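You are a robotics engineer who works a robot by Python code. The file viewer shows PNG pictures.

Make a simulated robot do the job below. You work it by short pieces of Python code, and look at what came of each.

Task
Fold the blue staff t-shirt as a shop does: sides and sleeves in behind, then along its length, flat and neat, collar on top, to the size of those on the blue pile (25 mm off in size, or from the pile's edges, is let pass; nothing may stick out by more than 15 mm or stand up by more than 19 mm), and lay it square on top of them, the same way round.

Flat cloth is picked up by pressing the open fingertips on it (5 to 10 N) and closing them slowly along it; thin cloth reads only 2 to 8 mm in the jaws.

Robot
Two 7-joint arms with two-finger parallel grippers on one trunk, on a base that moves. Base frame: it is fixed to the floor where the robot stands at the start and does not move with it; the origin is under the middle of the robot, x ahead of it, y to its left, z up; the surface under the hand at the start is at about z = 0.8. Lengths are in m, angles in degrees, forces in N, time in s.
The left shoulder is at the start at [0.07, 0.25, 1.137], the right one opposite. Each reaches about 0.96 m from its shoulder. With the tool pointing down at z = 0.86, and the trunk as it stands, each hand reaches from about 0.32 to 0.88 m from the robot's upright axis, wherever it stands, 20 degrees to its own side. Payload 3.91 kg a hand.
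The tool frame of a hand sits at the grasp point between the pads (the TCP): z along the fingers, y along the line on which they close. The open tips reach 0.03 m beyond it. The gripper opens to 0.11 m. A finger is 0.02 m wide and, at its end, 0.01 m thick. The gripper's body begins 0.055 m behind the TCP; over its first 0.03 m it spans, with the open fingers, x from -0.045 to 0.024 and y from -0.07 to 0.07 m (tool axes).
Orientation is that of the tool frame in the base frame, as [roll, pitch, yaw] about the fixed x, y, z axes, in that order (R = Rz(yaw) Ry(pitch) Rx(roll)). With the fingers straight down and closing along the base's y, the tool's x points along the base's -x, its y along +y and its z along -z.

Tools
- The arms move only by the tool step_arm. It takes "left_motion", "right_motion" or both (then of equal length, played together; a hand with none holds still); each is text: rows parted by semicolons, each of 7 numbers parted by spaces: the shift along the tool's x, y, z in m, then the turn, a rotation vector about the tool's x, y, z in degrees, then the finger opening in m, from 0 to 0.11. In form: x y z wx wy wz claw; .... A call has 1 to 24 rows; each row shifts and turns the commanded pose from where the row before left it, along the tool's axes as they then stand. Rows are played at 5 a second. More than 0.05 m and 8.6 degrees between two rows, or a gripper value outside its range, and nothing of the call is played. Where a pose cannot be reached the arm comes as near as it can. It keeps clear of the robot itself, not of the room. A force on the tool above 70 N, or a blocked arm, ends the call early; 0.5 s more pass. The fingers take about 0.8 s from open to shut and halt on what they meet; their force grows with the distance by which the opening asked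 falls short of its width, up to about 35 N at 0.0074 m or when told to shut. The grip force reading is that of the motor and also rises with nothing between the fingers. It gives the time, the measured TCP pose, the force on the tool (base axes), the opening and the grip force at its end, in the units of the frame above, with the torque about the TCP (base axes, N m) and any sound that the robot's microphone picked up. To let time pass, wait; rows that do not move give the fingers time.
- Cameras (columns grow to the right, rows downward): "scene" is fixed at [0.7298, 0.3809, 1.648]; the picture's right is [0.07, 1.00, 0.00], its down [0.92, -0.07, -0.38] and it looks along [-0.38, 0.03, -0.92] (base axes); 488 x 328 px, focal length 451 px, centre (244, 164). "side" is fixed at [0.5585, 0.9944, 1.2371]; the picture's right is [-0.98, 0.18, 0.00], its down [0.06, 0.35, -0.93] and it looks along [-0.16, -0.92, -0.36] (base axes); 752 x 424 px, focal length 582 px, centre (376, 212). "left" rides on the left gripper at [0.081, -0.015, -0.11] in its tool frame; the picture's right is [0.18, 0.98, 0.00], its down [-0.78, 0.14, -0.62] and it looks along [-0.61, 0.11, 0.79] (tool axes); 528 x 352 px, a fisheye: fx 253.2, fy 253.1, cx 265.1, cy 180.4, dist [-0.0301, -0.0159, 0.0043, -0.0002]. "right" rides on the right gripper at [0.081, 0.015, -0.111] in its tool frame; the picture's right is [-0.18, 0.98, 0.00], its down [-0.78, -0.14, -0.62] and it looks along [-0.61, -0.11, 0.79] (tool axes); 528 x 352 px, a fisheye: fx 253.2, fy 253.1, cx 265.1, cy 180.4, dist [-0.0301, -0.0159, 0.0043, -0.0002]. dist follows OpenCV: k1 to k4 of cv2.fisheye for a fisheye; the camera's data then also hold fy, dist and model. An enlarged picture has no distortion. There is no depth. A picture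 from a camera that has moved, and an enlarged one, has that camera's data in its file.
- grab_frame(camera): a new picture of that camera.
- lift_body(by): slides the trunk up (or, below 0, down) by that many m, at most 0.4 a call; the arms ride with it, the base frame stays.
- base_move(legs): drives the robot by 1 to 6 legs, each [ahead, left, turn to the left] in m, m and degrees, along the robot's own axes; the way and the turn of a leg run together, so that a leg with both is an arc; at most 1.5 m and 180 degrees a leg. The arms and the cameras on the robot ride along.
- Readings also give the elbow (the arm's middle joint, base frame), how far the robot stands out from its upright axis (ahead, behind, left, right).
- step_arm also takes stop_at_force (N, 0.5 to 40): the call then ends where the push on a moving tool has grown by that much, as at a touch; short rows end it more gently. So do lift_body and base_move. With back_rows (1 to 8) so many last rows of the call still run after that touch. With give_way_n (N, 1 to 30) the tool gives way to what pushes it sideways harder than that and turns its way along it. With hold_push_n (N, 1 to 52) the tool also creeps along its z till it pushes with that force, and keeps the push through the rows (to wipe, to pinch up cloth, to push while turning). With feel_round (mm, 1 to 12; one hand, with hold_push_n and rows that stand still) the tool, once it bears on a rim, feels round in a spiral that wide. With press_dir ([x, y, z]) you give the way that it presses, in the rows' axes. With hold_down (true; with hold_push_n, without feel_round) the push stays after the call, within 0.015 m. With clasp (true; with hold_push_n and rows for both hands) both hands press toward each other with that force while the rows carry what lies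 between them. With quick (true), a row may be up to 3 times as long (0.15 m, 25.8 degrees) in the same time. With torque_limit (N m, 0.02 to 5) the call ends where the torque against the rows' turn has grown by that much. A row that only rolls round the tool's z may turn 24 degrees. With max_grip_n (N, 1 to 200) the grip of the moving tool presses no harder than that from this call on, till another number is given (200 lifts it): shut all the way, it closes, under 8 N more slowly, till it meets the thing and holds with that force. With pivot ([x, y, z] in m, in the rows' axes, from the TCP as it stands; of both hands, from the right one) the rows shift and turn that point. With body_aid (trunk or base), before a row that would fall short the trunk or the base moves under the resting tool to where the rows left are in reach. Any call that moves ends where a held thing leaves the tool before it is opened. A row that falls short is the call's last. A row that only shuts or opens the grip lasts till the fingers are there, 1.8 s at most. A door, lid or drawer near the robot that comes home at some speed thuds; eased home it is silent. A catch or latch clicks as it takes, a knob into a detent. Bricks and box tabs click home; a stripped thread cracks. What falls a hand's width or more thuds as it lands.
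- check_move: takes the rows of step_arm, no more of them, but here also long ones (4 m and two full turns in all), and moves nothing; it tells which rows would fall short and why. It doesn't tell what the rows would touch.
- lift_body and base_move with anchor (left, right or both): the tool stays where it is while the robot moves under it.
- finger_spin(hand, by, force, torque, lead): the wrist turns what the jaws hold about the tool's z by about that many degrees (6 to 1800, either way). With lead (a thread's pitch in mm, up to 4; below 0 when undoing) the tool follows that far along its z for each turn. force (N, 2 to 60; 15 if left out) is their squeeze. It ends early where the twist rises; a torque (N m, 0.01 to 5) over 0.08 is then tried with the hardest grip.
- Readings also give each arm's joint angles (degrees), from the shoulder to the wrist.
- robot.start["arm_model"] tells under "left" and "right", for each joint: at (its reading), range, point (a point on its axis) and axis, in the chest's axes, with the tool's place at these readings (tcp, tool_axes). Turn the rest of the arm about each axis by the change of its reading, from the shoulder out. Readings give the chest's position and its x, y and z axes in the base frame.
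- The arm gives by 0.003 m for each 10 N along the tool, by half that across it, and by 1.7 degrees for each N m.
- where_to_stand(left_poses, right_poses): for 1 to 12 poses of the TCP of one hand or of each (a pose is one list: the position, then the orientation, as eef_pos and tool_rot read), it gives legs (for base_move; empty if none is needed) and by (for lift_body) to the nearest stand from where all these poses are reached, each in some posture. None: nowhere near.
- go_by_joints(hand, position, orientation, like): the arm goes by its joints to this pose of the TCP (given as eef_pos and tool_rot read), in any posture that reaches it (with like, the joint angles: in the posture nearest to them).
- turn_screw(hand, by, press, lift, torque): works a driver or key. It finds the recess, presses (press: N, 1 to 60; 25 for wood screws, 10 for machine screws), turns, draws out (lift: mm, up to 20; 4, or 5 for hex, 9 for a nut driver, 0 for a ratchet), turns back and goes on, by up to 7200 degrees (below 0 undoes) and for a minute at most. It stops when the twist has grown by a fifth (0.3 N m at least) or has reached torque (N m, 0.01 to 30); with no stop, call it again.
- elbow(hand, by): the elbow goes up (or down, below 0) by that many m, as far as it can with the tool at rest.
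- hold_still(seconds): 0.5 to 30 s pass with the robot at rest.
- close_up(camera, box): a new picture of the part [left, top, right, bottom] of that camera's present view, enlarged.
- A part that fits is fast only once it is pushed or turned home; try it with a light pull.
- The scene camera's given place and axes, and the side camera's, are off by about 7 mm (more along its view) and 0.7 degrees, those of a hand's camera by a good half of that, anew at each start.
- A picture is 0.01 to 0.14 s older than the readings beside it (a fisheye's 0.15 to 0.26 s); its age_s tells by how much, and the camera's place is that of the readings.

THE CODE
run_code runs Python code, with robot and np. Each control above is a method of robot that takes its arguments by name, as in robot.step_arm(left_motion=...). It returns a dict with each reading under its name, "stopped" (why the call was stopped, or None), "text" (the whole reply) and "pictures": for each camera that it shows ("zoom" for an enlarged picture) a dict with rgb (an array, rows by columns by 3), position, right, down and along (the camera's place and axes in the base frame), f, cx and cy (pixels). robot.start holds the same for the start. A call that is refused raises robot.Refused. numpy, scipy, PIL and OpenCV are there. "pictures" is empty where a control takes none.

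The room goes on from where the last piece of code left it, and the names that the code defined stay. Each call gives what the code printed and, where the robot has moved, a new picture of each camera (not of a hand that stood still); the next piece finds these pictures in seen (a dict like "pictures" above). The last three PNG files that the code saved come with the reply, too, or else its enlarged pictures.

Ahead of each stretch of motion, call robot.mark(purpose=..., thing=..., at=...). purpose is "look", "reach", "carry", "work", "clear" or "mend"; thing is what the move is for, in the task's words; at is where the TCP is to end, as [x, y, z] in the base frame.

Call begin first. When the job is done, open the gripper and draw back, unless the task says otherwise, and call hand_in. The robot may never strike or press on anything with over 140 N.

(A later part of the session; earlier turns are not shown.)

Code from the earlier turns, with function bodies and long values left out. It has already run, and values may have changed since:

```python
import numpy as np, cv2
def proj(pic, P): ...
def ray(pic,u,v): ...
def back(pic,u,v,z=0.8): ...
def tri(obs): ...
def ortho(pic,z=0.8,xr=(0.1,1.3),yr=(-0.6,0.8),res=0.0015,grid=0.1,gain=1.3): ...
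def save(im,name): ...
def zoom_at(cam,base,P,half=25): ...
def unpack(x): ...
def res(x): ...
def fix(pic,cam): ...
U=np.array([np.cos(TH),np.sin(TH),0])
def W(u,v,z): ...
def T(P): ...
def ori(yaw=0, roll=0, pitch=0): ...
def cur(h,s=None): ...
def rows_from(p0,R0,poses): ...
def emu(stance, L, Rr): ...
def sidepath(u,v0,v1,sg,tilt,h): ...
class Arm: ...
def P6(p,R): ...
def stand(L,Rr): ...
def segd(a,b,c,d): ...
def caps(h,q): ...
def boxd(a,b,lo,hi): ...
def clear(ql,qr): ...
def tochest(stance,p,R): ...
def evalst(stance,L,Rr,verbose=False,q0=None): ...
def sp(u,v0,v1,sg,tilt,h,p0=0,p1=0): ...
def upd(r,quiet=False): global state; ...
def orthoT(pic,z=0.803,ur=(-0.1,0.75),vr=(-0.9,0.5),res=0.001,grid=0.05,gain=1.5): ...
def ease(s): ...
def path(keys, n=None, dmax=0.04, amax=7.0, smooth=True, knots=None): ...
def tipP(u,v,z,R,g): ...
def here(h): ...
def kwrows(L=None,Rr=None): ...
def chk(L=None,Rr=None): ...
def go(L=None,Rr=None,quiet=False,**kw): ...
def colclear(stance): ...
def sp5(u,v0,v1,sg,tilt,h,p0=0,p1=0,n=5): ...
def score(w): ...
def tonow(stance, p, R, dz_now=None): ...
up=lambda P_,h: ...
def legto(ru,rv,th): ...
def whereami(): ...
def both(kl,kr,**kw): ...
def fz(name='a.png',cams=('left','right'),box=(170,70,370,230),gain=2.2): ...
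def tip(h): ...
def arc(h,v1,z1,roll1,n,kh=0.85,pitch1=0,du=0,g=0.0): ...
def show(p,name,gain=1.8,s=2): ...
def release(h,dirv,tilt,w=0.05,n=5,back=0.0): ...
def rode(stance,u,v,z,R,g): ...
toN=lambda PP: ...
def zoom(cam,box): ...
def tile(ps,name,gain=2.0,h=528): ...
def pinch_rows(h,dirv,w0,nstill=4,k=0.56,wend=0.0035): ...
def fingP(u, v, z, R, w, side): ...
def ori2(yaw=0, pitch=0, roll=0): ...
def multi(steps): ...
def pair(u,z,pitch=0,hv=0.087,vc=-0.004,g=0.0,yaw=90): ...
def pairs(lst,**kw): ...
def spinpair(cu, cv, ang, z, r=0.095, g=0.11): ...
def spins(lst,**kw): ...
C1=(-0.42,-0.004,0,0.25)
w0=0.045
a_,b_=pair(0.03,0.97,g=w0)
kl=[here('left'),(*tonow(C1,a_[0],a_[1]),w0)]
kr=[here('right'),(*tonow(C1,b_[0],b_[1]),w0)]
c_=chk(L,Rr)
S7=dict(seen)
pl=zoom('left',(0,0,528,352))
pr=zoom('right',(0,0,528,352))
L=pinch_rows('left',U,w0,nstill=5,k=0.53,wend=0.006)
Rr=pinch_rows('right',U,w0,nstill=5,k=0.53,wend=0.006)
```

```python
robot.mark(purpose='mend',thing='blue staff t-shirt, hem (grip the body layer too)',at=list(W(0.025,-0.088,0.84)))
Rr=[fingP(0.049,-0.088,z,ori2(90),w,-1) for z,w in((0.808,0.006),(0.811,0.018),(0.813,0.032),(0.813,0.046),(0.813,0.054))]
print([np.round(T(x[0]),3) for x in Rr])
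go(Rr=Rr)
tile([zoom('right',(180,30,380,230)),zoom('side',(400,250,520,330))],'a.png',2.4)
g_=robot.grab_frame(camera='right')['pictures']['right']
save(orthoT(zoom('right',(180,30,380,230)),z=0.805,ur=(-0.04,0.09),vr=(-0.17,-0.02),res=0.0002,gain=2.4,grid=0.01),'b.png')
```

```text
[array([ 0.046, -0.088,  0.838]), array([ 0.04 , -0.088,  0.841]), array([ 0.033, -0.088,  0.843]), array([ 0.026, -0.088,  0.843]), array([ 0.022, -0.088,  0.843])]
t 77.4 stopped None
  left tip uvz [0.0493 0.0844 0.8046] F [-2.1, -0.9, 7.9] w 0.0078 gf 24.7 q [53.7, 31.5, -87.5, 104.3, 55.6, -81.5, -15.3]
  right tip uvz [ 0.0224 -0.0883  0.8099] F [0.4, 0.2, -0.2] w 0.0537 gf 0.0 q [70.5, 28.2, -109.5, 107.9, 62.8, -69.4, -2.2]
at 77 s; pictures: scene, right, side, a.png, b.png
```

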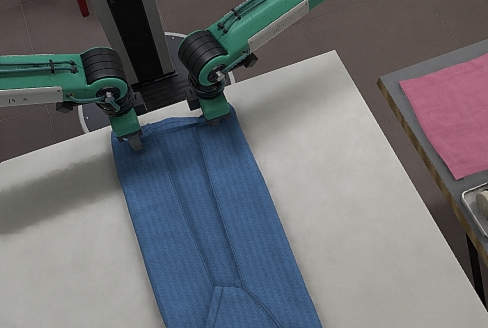

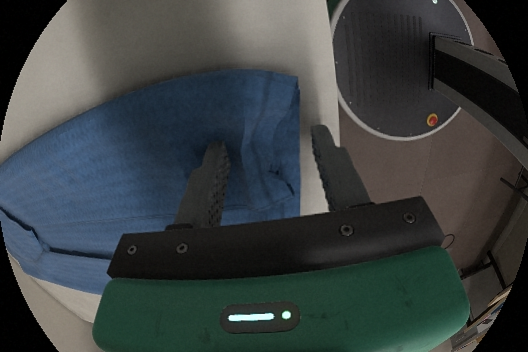

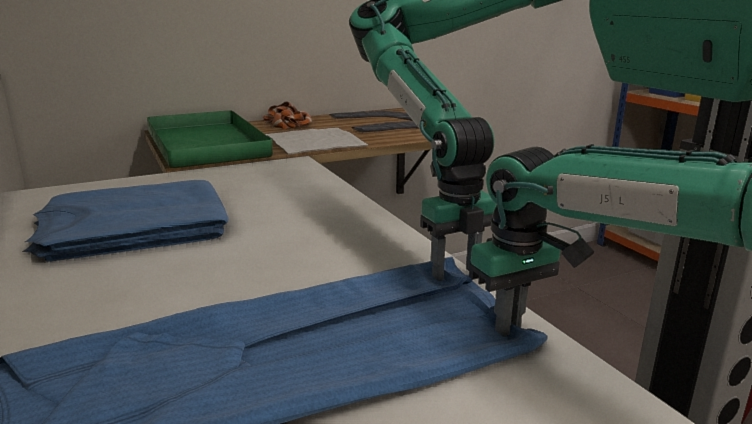

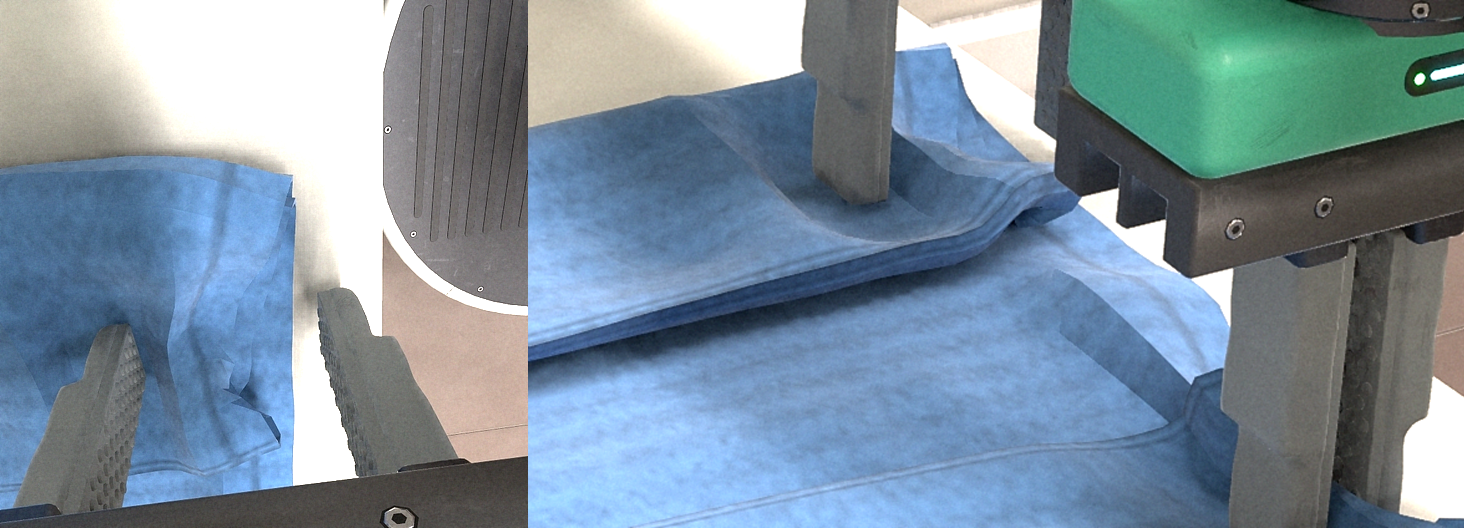

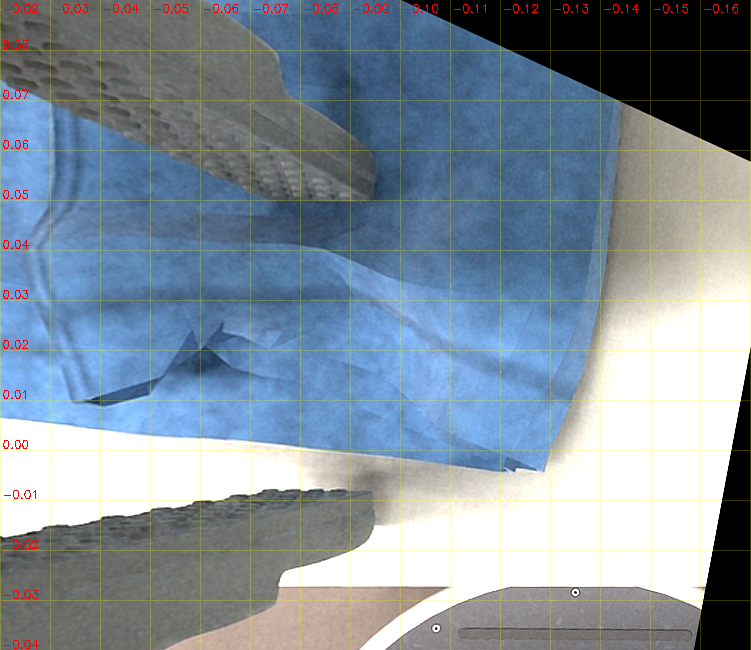

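```python
Rp=ori2(90,3.5)
Rr=[fingP(0.052,-0.087,0.817,ori2(90,1.5),0.05,-1),fingP(0.055,-0.086,0.817,Rp,0.044,-1),fingP(0.055,-0.086,0.814,Rp,0.044,-1)]
go(Rr=Rr)
Rr=pinch_rows('right',U,0.044,nstill=5,k=0.45,wend=0.008)
r=go(Rr=Rr,hold_push_n=7)
tile([zoom('right',(180,30,380,230)),zoom('side',(400,250,520,330))],'a.png',2.4)
```

```text
t 78.2 stopped None
  left tip uvz [0.0493 0.0844 0.8046] F [-2.3, -1.0, 8.3] w 0.0078 gf 24.6 q [53.7, 31.5, -87.5, 104.3, 55.6, -81.5, -15.2]
  right tip uvz [ 0.0336 -0.0862  0.812 ] F [0.0, 0.2, -0.1] w 0.0437 gf 0.0 q [70.7, 27.9, -109.6, 108.1, 59.5, -69.3, -1.1]
t 81.4 stopped None
  left tip uvz [0.0492 0.0843 0.8046] F [-1.7, -1.1, 7.6] w 0.0078 gf 24.7 q [53.7, 31.5, -87.5, 104.2, 55.6, -81.4, -15.3]
  right tip uvz [ 0.0489 -0.086   0.8048] F [-2.1, -0.5, 6.7] w 0.0073 gf 16.2 q [70.3, 27.3, -109.2, 104.9, 60.4, -68.4, -3.5]
at 81 s; pictures: scene, right, side, a.png
```

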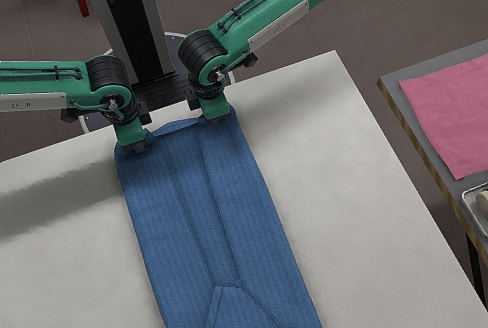

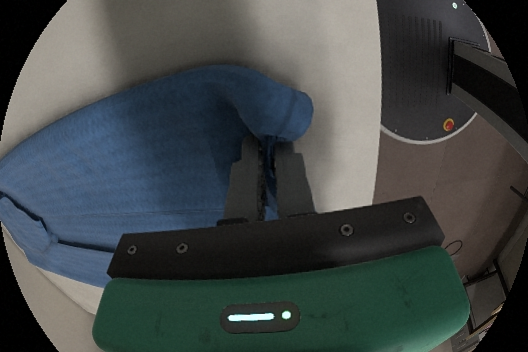

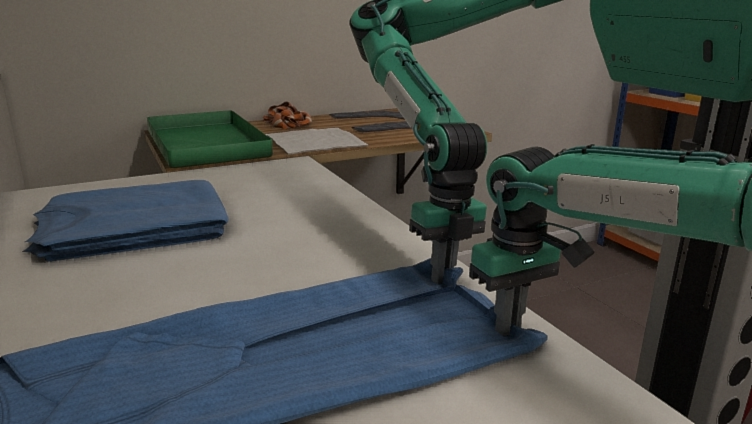

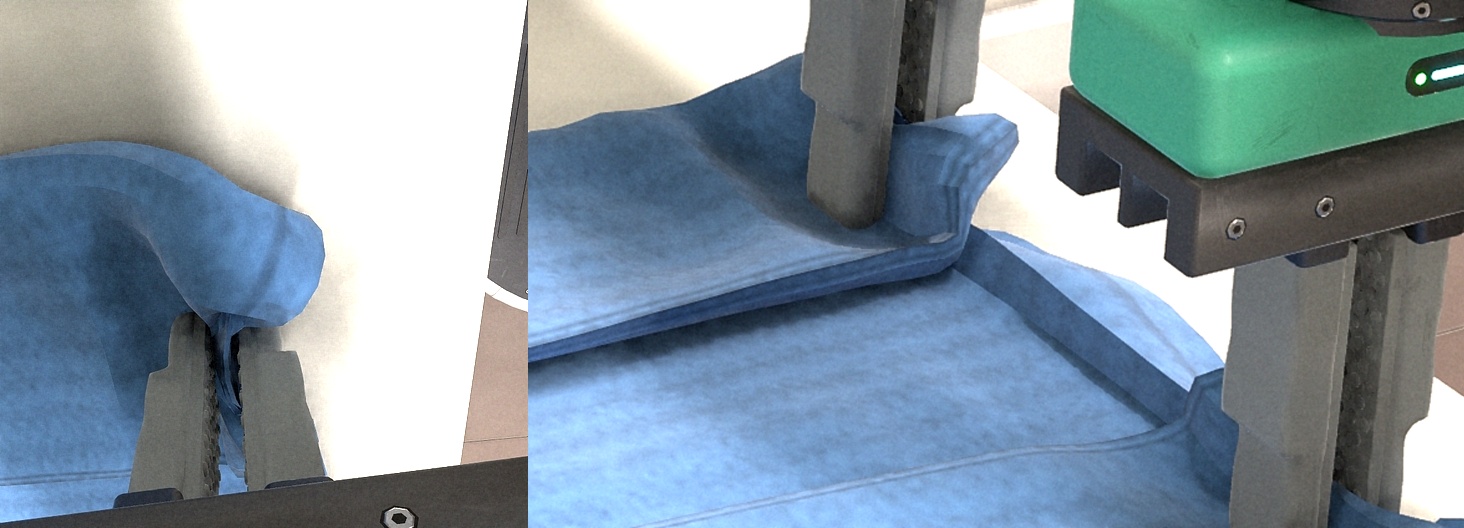

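```python
def twokeys(lst,yaw=90,g=0.0):
    vl=tip('left')[1]; vr=tip('right')[1]
    kl=[here('left')]+[tipP(u,vl,z,ori2(-yaw,p),g) for u,z,p in lst]; kr=[here('right')]+[tipP(u,vr,z,ori2(yaw,p),g) for u,z,p in lst]
    return kl,kr
kl,kr=twokeys([(0.04,0.84,0),(-0.03,0.91,5),(-0.085,0.96,8),(-0.07,1.0,4),(-0.03,1.035,0)])
L,Rr=both(kl,kr,n=None,dmax=0.022) if False else (path(kl,n=20),path(kr,n=20))
c_=chk(L,Rr)
if 'every row' in c_['text']:
    robot.mark(purpose='work',thing='blue staff t-shirt, fold along its length',at=list(L[-1][0]))
    go(L,Rr)
    S8={c:robot.grab_frame(camera=c)['pictures'][c] for c in('left','right','scene','side')}
    save(np.hstack([orthoT(fix(S8['scene'],'scene'),z=0.806,ur=(-0.05,0.65),vr=(-0.2,0.2)),orthoT(fix(S8['side'],'side'),z=0.806,ur=(-0.05,0.65),vr=(-0.2,0.2),gain=2),orthoT(S8['right'],z=0.806,ur=(-0.05,0.65),vr=(-0.2,0.2),gain=2)]),'b.png')
```

```text
every row is in reach
t 85.9 stopped None
  left tip uvz [-0.0286  0.0835  1.0316] F [-0.3, 0.2, -0.2] w 0.0076 gf 24.5 q [72.9, 33.9, -80.6, 130.8, 78.9, -99.3, 5.3]
  right tip uvz [-0.0298 -0.0858  1.0319] F [0.0, 0.2, -0.4] w 0.0073 gf 16.0 q [86.3, 32.0, -94.2, 129.9, 83.3, -87.5, 7.6]
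at 86 s; pictures: scene, right, left, side, b.png
```

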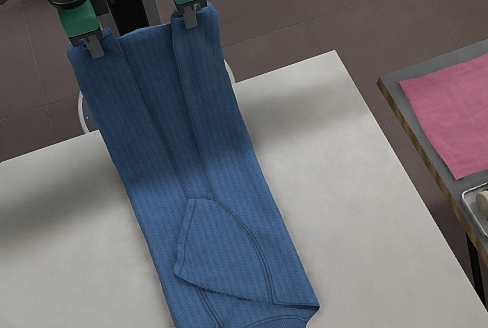

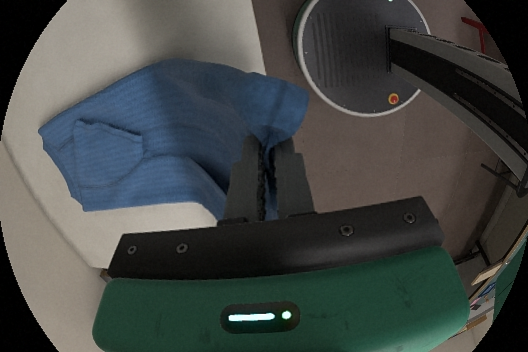

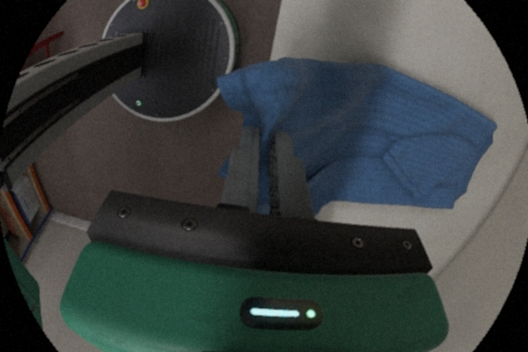

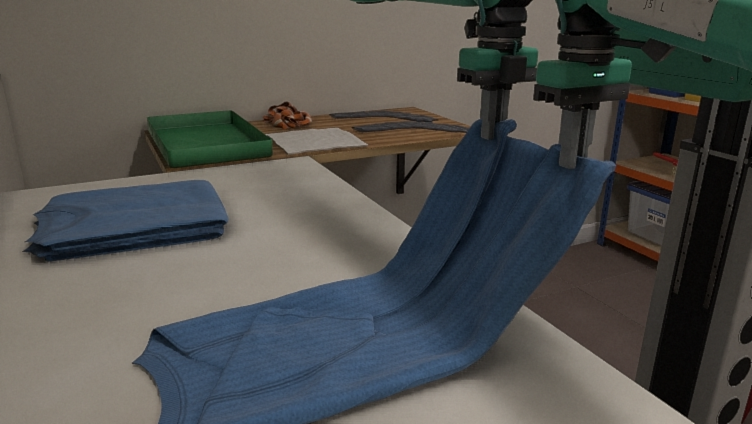

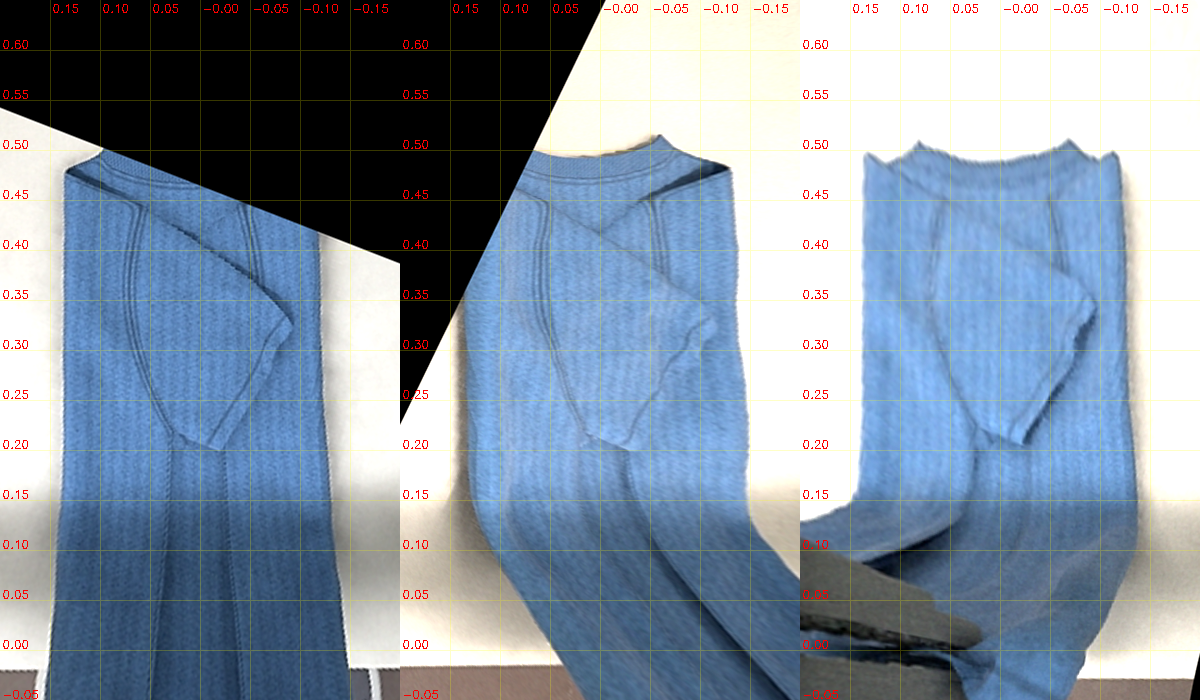

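```python
leg=legto(-0.175,0.001,0); print(leg)
robot.mark(purpose='work',thing='blue staff t-shirt, fold along its length',at=list(W(0.42,0.09,0.86)))
r=upd(robot.base_move(legs=[leg])); print(whereami())
S9={c:robot.grab_frame(camera=c)['pictures'][c] for c in('left','right','scene','side')}
save(np.hstack([orthoT(fix(S9['side'],'side'),z=0.808,ur=(0,0.6),vr=(-0.2,0.2),gain=2),orthoT(S9['left'],z=0.808,ur=(0,0.6),vr=(-0.2,0.2),gain=2),orthoT(S9['right'],z=0.808,ur=(0,0.6),vr=(-0.2,0.2),gain=2)]),'b.png')
```

```text
[0.24391969655813317, 0.005486006431897832, 0.30000000000001137]
t 88.6 stopped None
  left tip uvz [0.2128 0.0918 1.0321] F [-0.3, 0.4, -0.5] w 0.0076 gf 24.4 q [73.0, 33.8, -80.6, 130.9, 78.9, -99.4, 5.4]
  right tip uvz [ 0.2134 -0.0768  1.0323] F [-0.1, 0.2, -0.2] w 0.0073 gf 16.4 q [86.4, 32.0, -94.2, 129.9, 83.3, -87.6, 7.7]
(array([-1.778e-01, -1.000e-04]), np.float64(0.1), 0.16)
at 89 s; pictures: scene, right, left, side, b.png
```

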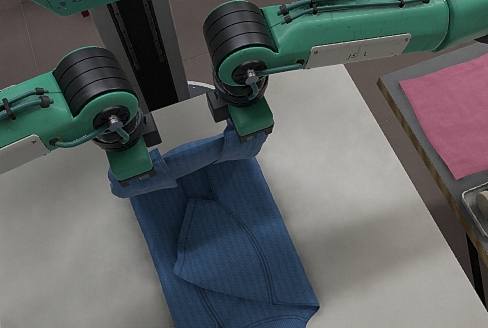

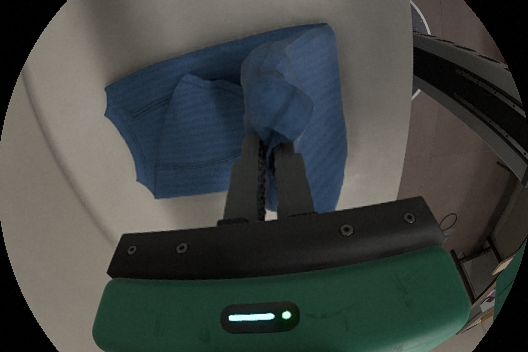

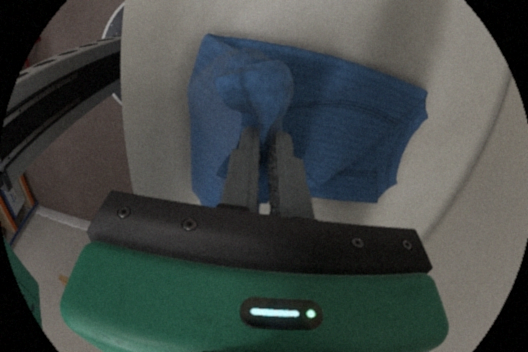

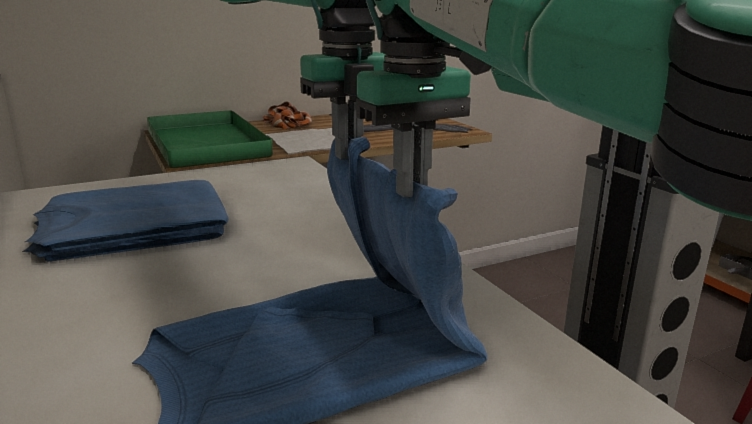

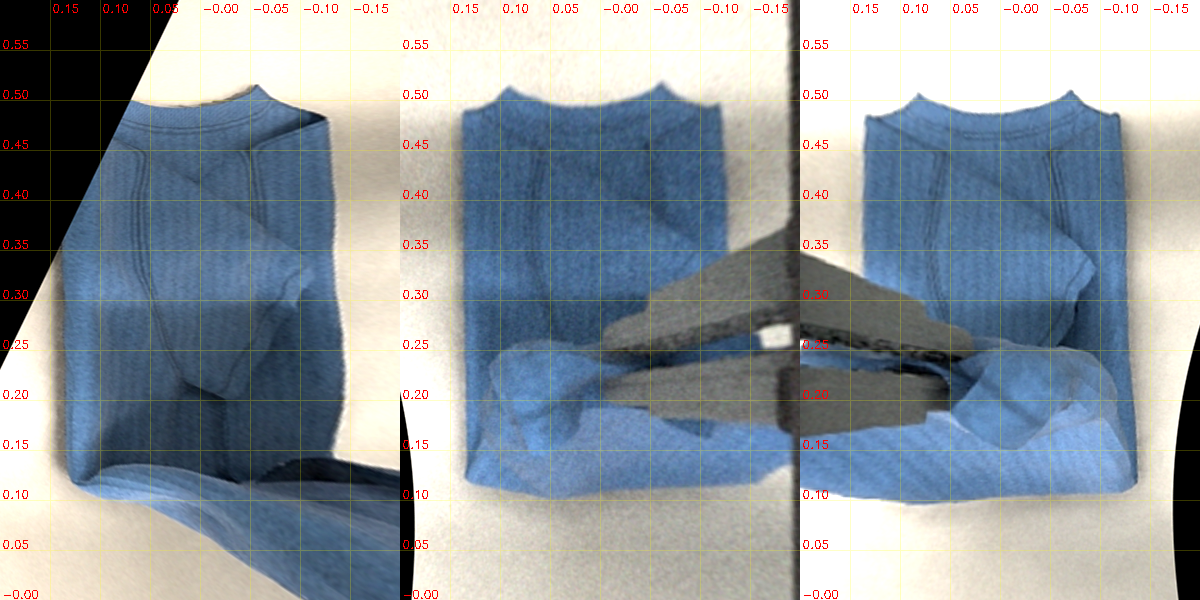

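```python
ks=[(0.262,1.062,-8)]+[(0.15+0.279*np.cos(np.radians(a)),0.81+0.279*np.sin(np.radians(a)),p) for a,p in((52,-16),(38,-25),(24,-33),(13,-39))]+[(0.43,0.838,-42)]
vl,vr=0.090,-0.080
kl=[here('left')]+[tipP(u,vl,z,ori2(-90,p),0) for u,z,p in ks]; kr=[here('right')]+[tipP(u,vr,z,ori2(90,p),0) for u,z,p in ks]
L,Rr=path(kl,n=22),path(kr,n=22)
c_=chk(L,Rr)
def maps(name,ur,vr,z=0.812,cams=('scene','side','left','right'),res=0.001):
    G={c:robot.grab_frame(camera=c)['pictures'][c] for c in cams}
    save(np.hstack([orthoT(fix(G[c],c) if c in('scene','side') else G[c],z=z,ur=ur,vr=vr,res=res,gain=1.6 if c=='scene' else 2.1) for c in cams]),name); return G
if 'every row' in c_['text']:
    go(L,Rr); S10=maps('b.png',(0.05,0.6),(-0.18,0.18))
    tile([zoom('side',(100,230,520,424))],'a.png',2.2,h=650)
```

```text
every row is in reach
t 94.4 stopped None
  left tip uvz [0.43   0.0909 0.8381] F [0.3, -0.4, 0.4] w 0.007 gf 22.8 q [66.2, 1.1, -87.3, 27.8, 95.7, -107.2, -62.1]
  right tip uvz [ 0.4307 -0.0807  0.8383] F [0.4, -0.2, 0.9] w 0.0067 gf 13.8 q [68.1, -0.2, -95.6, 26.5, 103.9, -105.1, -62.4]
at 95 s; pictures: scene, right, left, side, b.png, a.png
```

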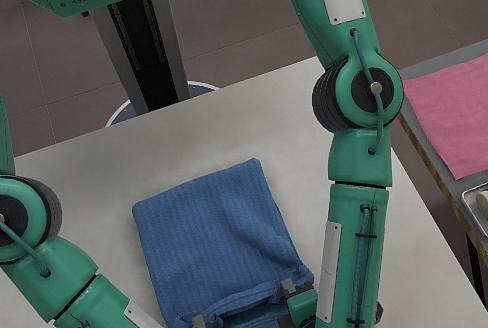

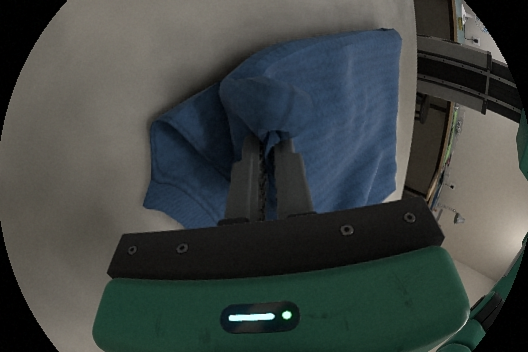

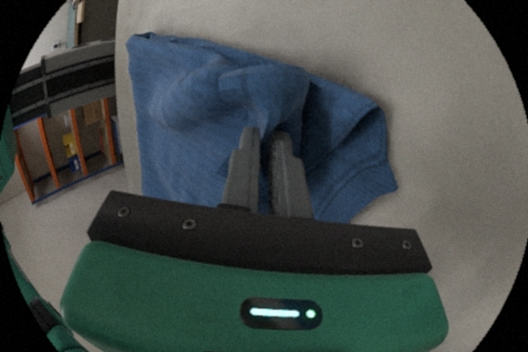

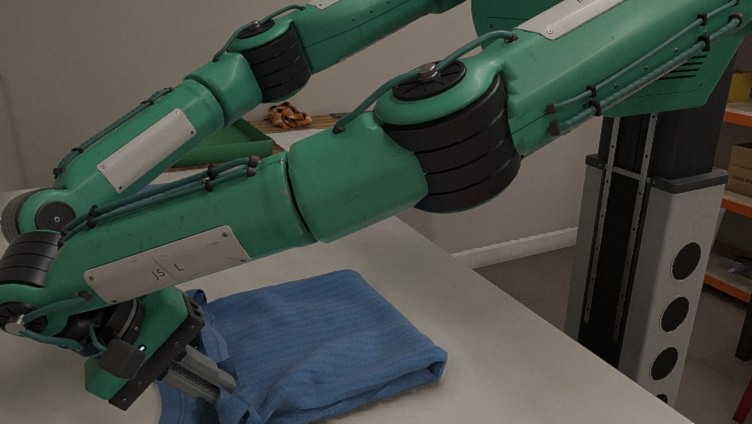

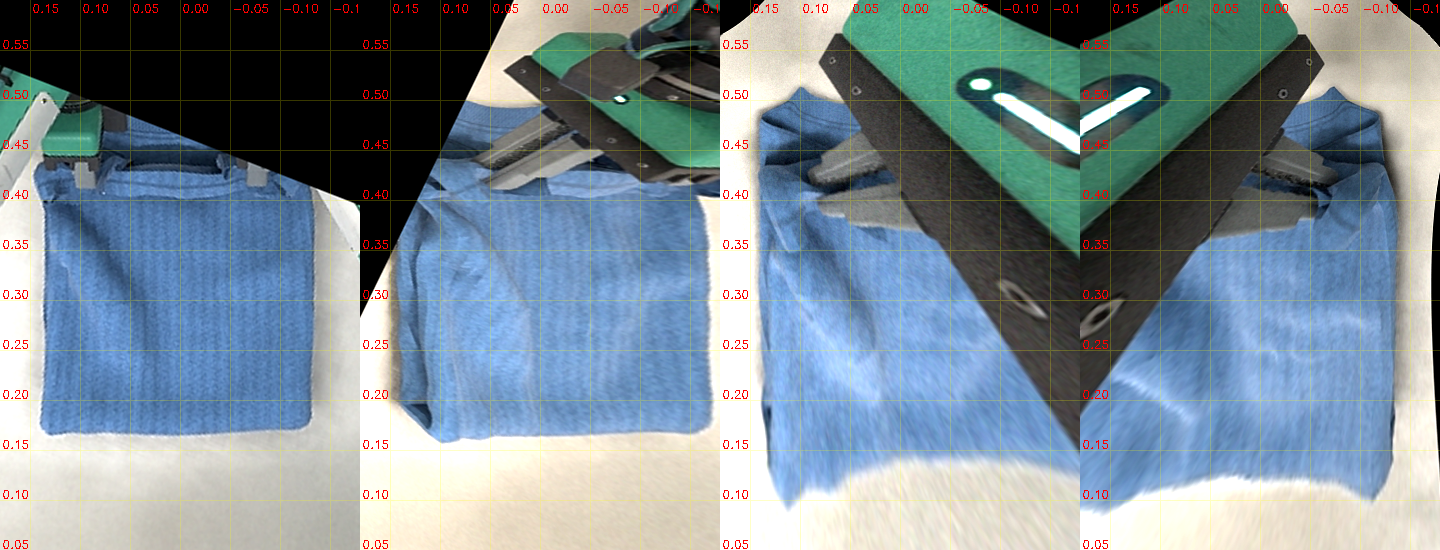

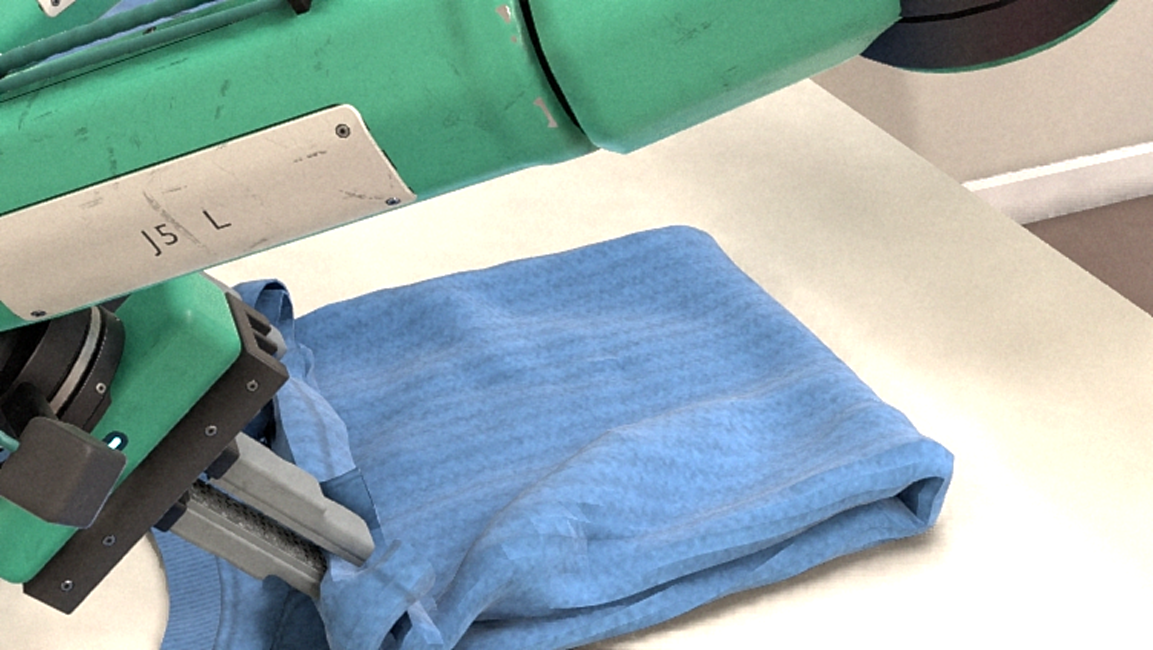

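```python
# upper (robot-side) finger: tool +y for the right hand, -y for the left
tl,tr=tip('left'),tip('right')
seq=[(0.427,0.843,-42,0.014),(0.428,0.85,-41,0.026),(0.429,0.857,-39,0.038),(0.43,0.863,-37,0.05),(0.431,0.867,-35,0.06)]
L=[fingP(u,tl[1],z,ori2(-90,p),w,-1) for u,z,p,w in seq]; Rr=[fingP(u,tr[1],z,ori2(90,p),w,1) for u,z,p,w in seq]
print([np.round(T(x[0]+x[1].apply([0,x[2]/2,0.03])),3) for x in L])
c_=chk(L,Rr)
if 'every row' in c_['text']:
    robot.mark(purpose='clear',thing='blue staff t-shirt, hem',at=list(L[-1][0]))
    go(L,Rr); fz('b.png',box=(110,10,420,230))
    tile([zoom('side',(100,230,520,424))],'a.png',2.2,h=650)
    tile([zoom('scene',(110,140,340,328))],'c.png',1.7,h=700)
```

```text
[array([0.437, 0.091, 0.834]), array([0.448, 0.091, 0.833]), array([0.459, 0.091, 0.833]), array([0.47 , 0.091, 0.833]), array([0.48 , 0.091, 0.833])]
every row is in reach
t 100.4 stopped None
  left tip uvz [0.4554 0.0911 0.8497] F [-0.4, -0.2, 0.2] w 0.0602 gf 0.0 q [68.1, 3.1, -86.7, 32.1, 93.5, -103.0, -60.5]
  right tip uvz [ 0.455  -0.0806  0.8502] F [0.5, -0.4, 0.3] w 0.0597 gf 0.0 q [70.3, 2.1, -94.8, 31.0, 102.0, -100.8, -60.5]
at 100 s; pictures: scene, right, left, side, b.png, a.png, c.png
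```

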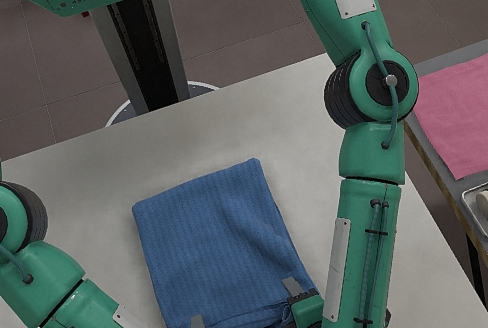

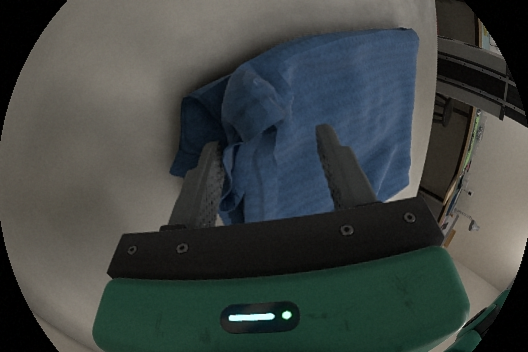

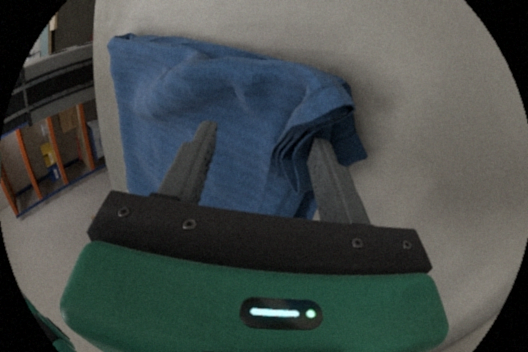

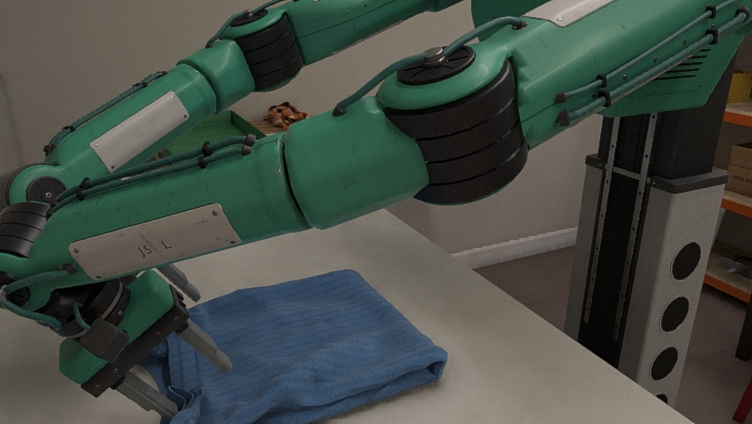

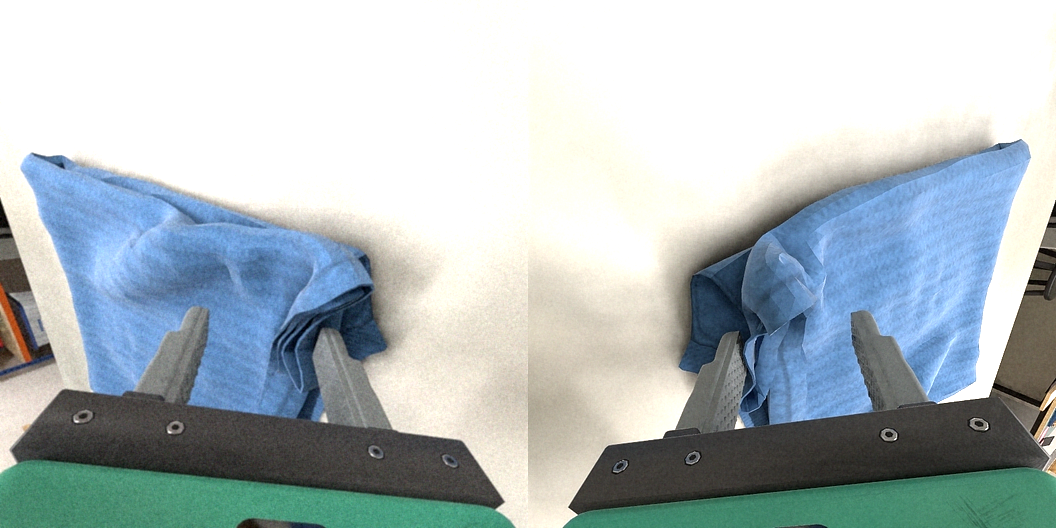

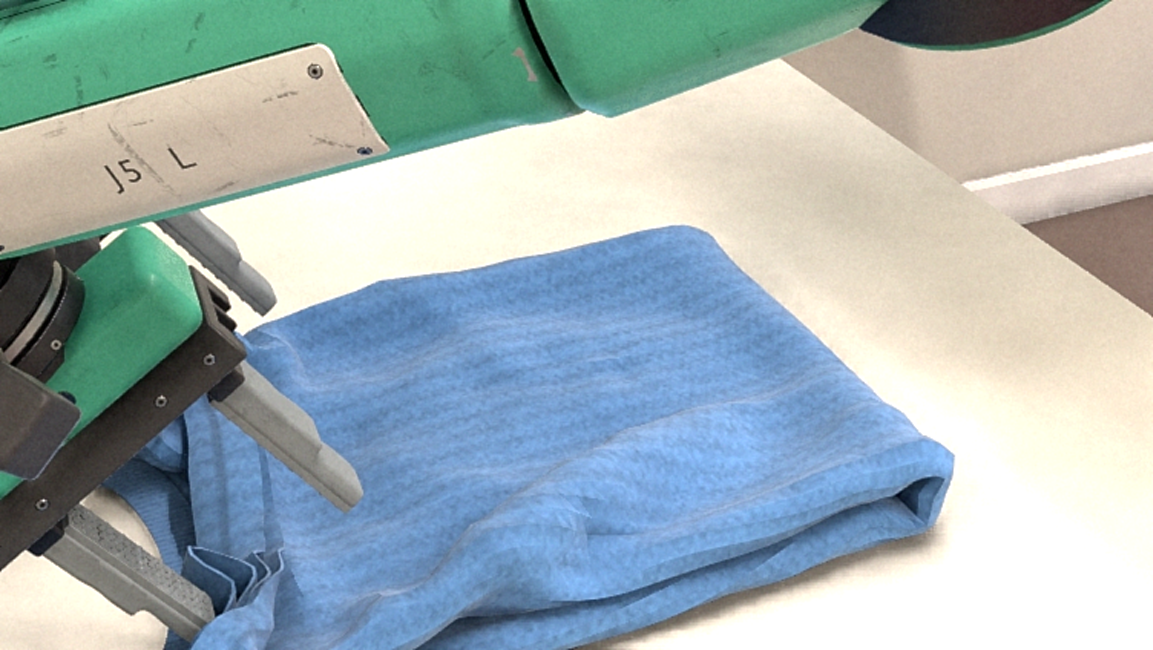

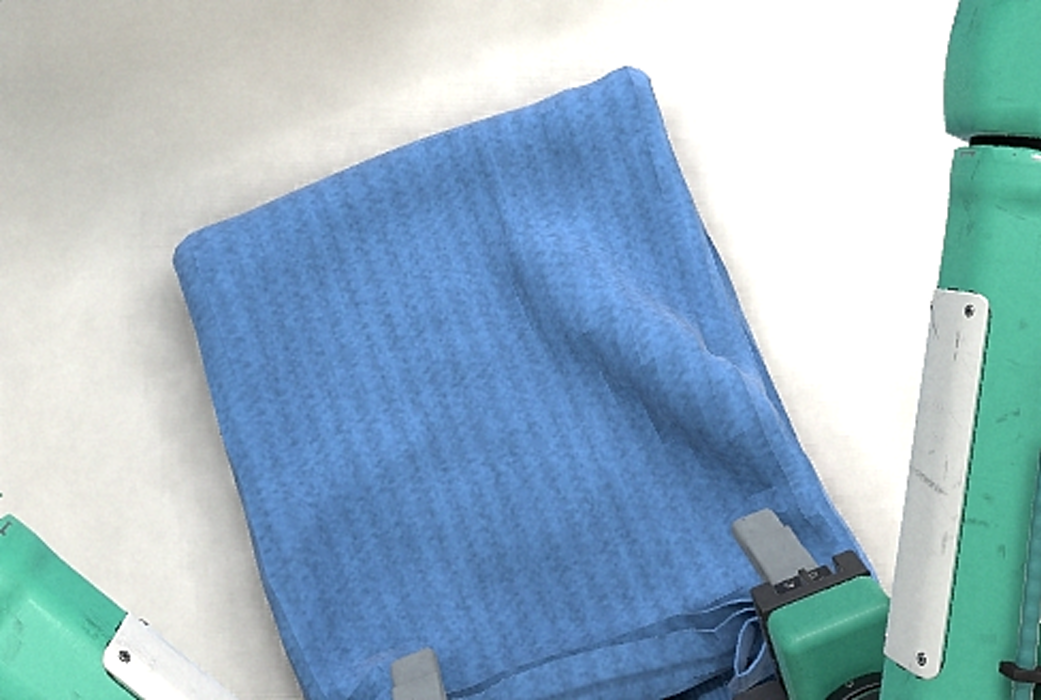

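```python
seq=[(0.428,0.848,-12),(0.436,0.832,12),(0.46,0.828,16),(0.508,0.823,18),(0.52,0.845,14),(0.50,0.90,5)]
kl=[here('left')]+[fingP(u,0.095,z,ori2(-90,p),0.06,-1) for u,z,p in seq]; kr=[here('right')]+[fingP(u,-0.085,z,ori2(90,p),0.06,1) for u,z,p in seq]
kn=[0,0.2,0.4,0.52,0.74,0.86,1]
L=path(kl,n=21,smooth=False,knots=kn); Rr=path(kr,n=21,smooth=False,knots=kn)
print([np.round(T(x[0]+x[1].apply([0,x[2]/2,0.03]))[[0,2]],3).tolist() for x in L])
c_=chk(L,Rr)
if 'every row' in c_['text']:
    robot.mark(purpose='work',thing='blue staff t-shirt, smooth the hem',at=list(L[-1][0]))
    go(L,Rr); fz('b.png',box=(180,10,480,230))
    tile([zoom('side',(100,230,520,424))],'a.png',2.2,h=650)
    S11=maps('c.png',(0.1,0.56),(-0.18,0.18),z=0.82)
```

```text
[[0.481, 0.833], [0.483, 0.833], [0.484, 0.834], [0.486, 0.835], [0.488, 0.837], [0.49, 0.839], [0.492, 0.841], [0.494, 0.843], [0.497, 0.845], [0.507, 0.845], [0.518, 0.844], [0.529, 0.844], [0.54, 0.843], [0.551, 0.842], [0.561, 0.841], [0.568, 0.842], [0.575, 0.849], [0.578, 0.859], [0.576, 0.87], [0.57, 0.886], [0.56, 0.905]]
every row is in reach
t 105.8 stopped None
  left tip uvz [0.53   0.0946 0.9022] F [-0.5, 0.1, 0.1] w 0.0602 gf 0.0 q [74.2, 19.2, -89.6, 69.2, 73.4, -77.1, -38.4]
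  right tip uvz [ 0.53   -0.0852  0.9021] F [0.0, 0.2, -0.1] w 0.0597 gf 0.1 q [79.8, 18.2, -99.7, 69.3, 80.3, -71.6, -35.6]
at 106 s; pictures: scene, right, left, side, b.png, a.png, c.png
```

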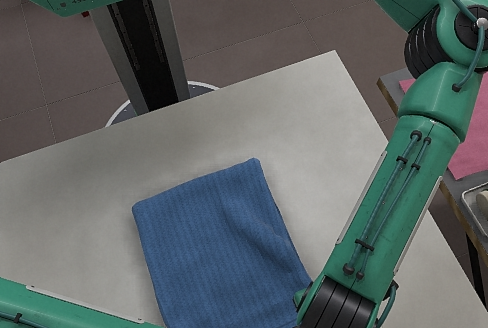

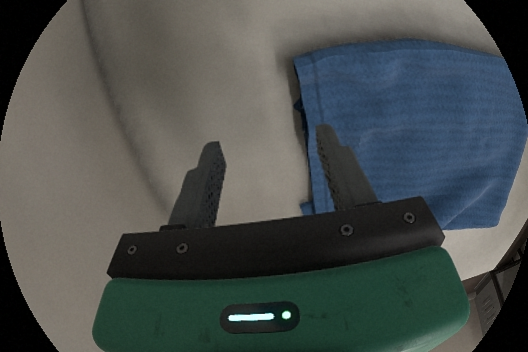

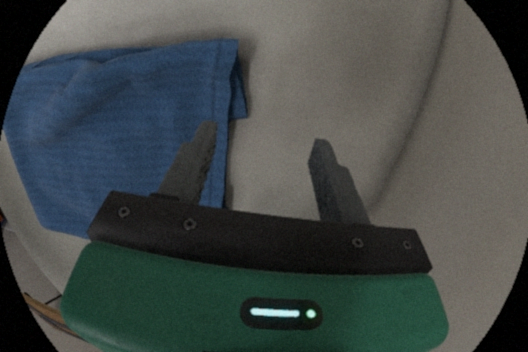

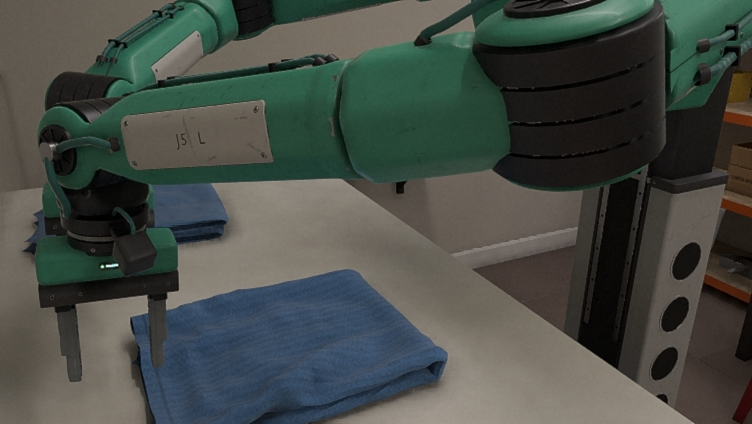

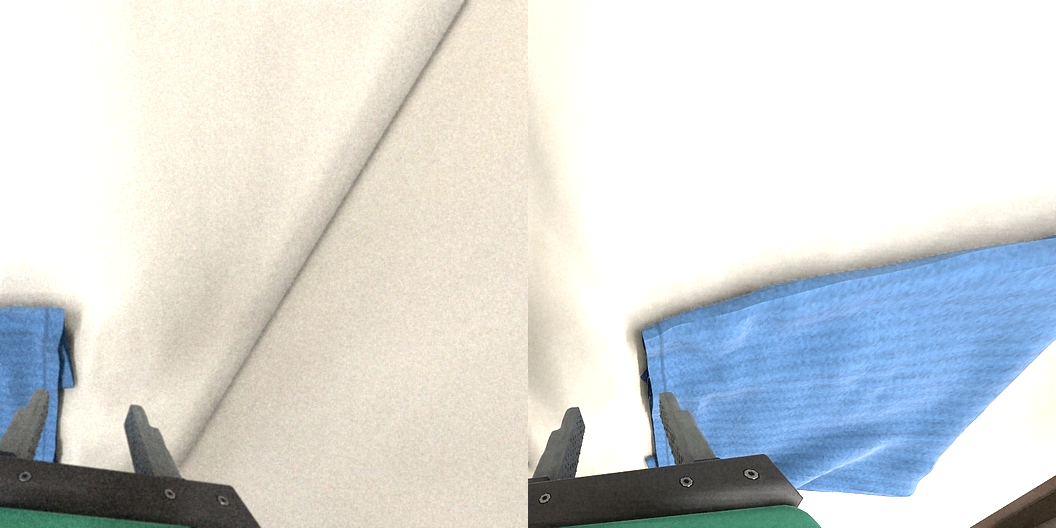

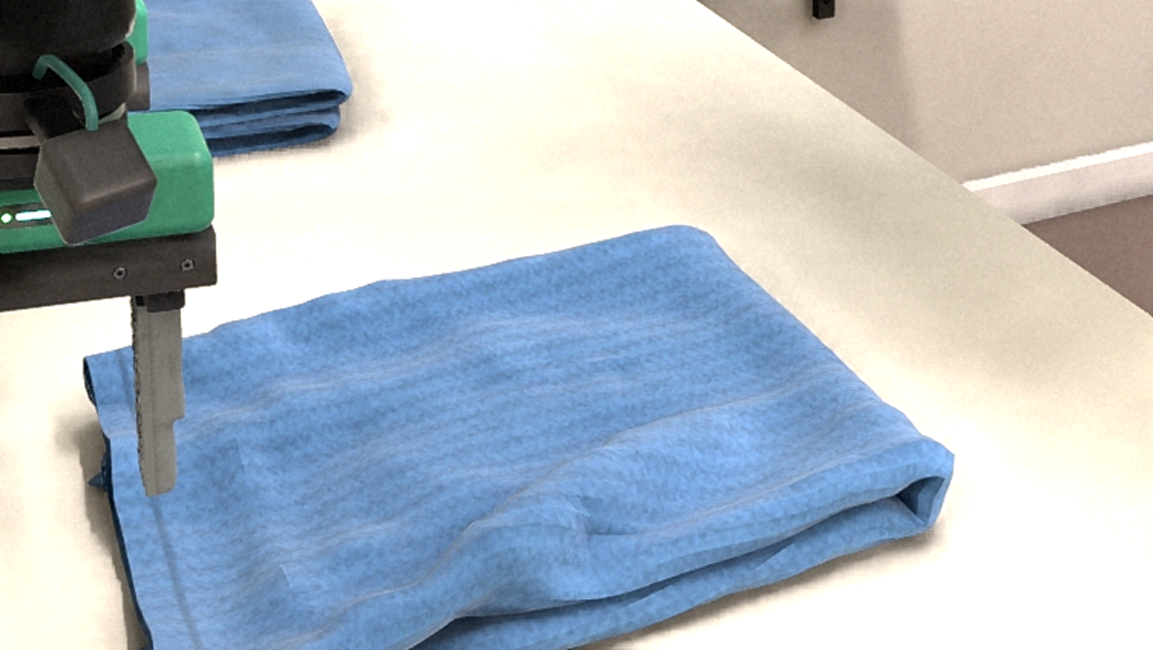

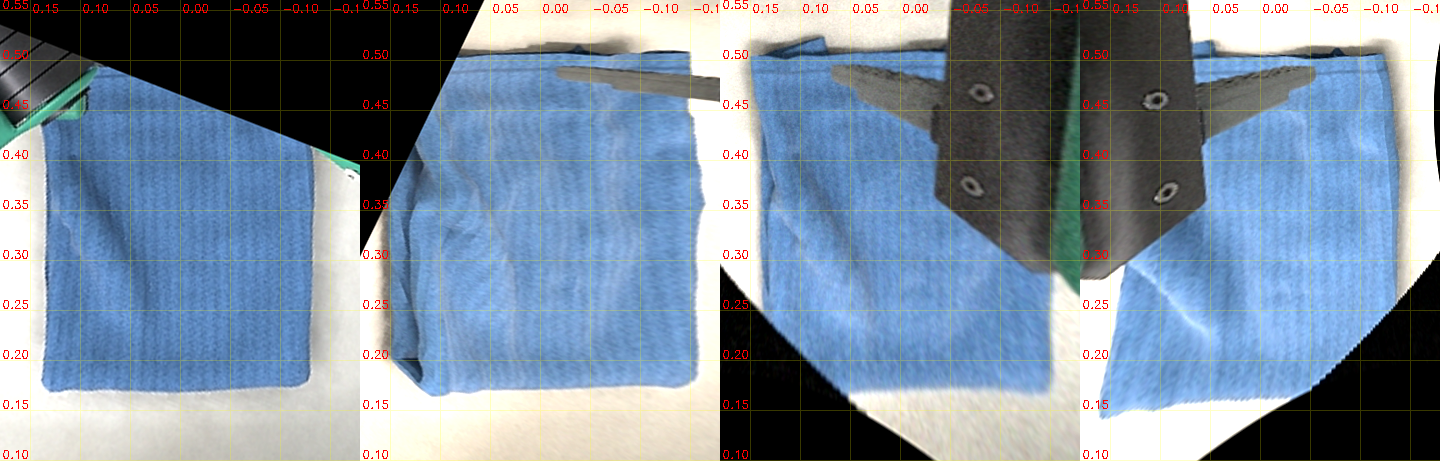

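```python
def crop(p,box,s,gain=2.2):
    l,t,r_,b_=box; return cv2.resize(np.clip(p['rgb'][t:b_,l:r_]*gain,0,255).astype(np.uint8),None,fx=s,fy=s,interpolation=cv2.INTER_CUBIC)
save(np.hstack([crop(S9['side'],(310,120,510,400),3),crop(S8['side'],(380,110,630,390),3)]),'a.png')
tile([zoom('side',(230,335,460,424))],'b.png',2.4,h=560)
tile([zoom('left',(10,25,250,130)),zoom('scene',(200,150,320,300))],'c.png',2.0,h=700)
```

```text
at 106 s; pictures: a.png, b.png, c.png
```

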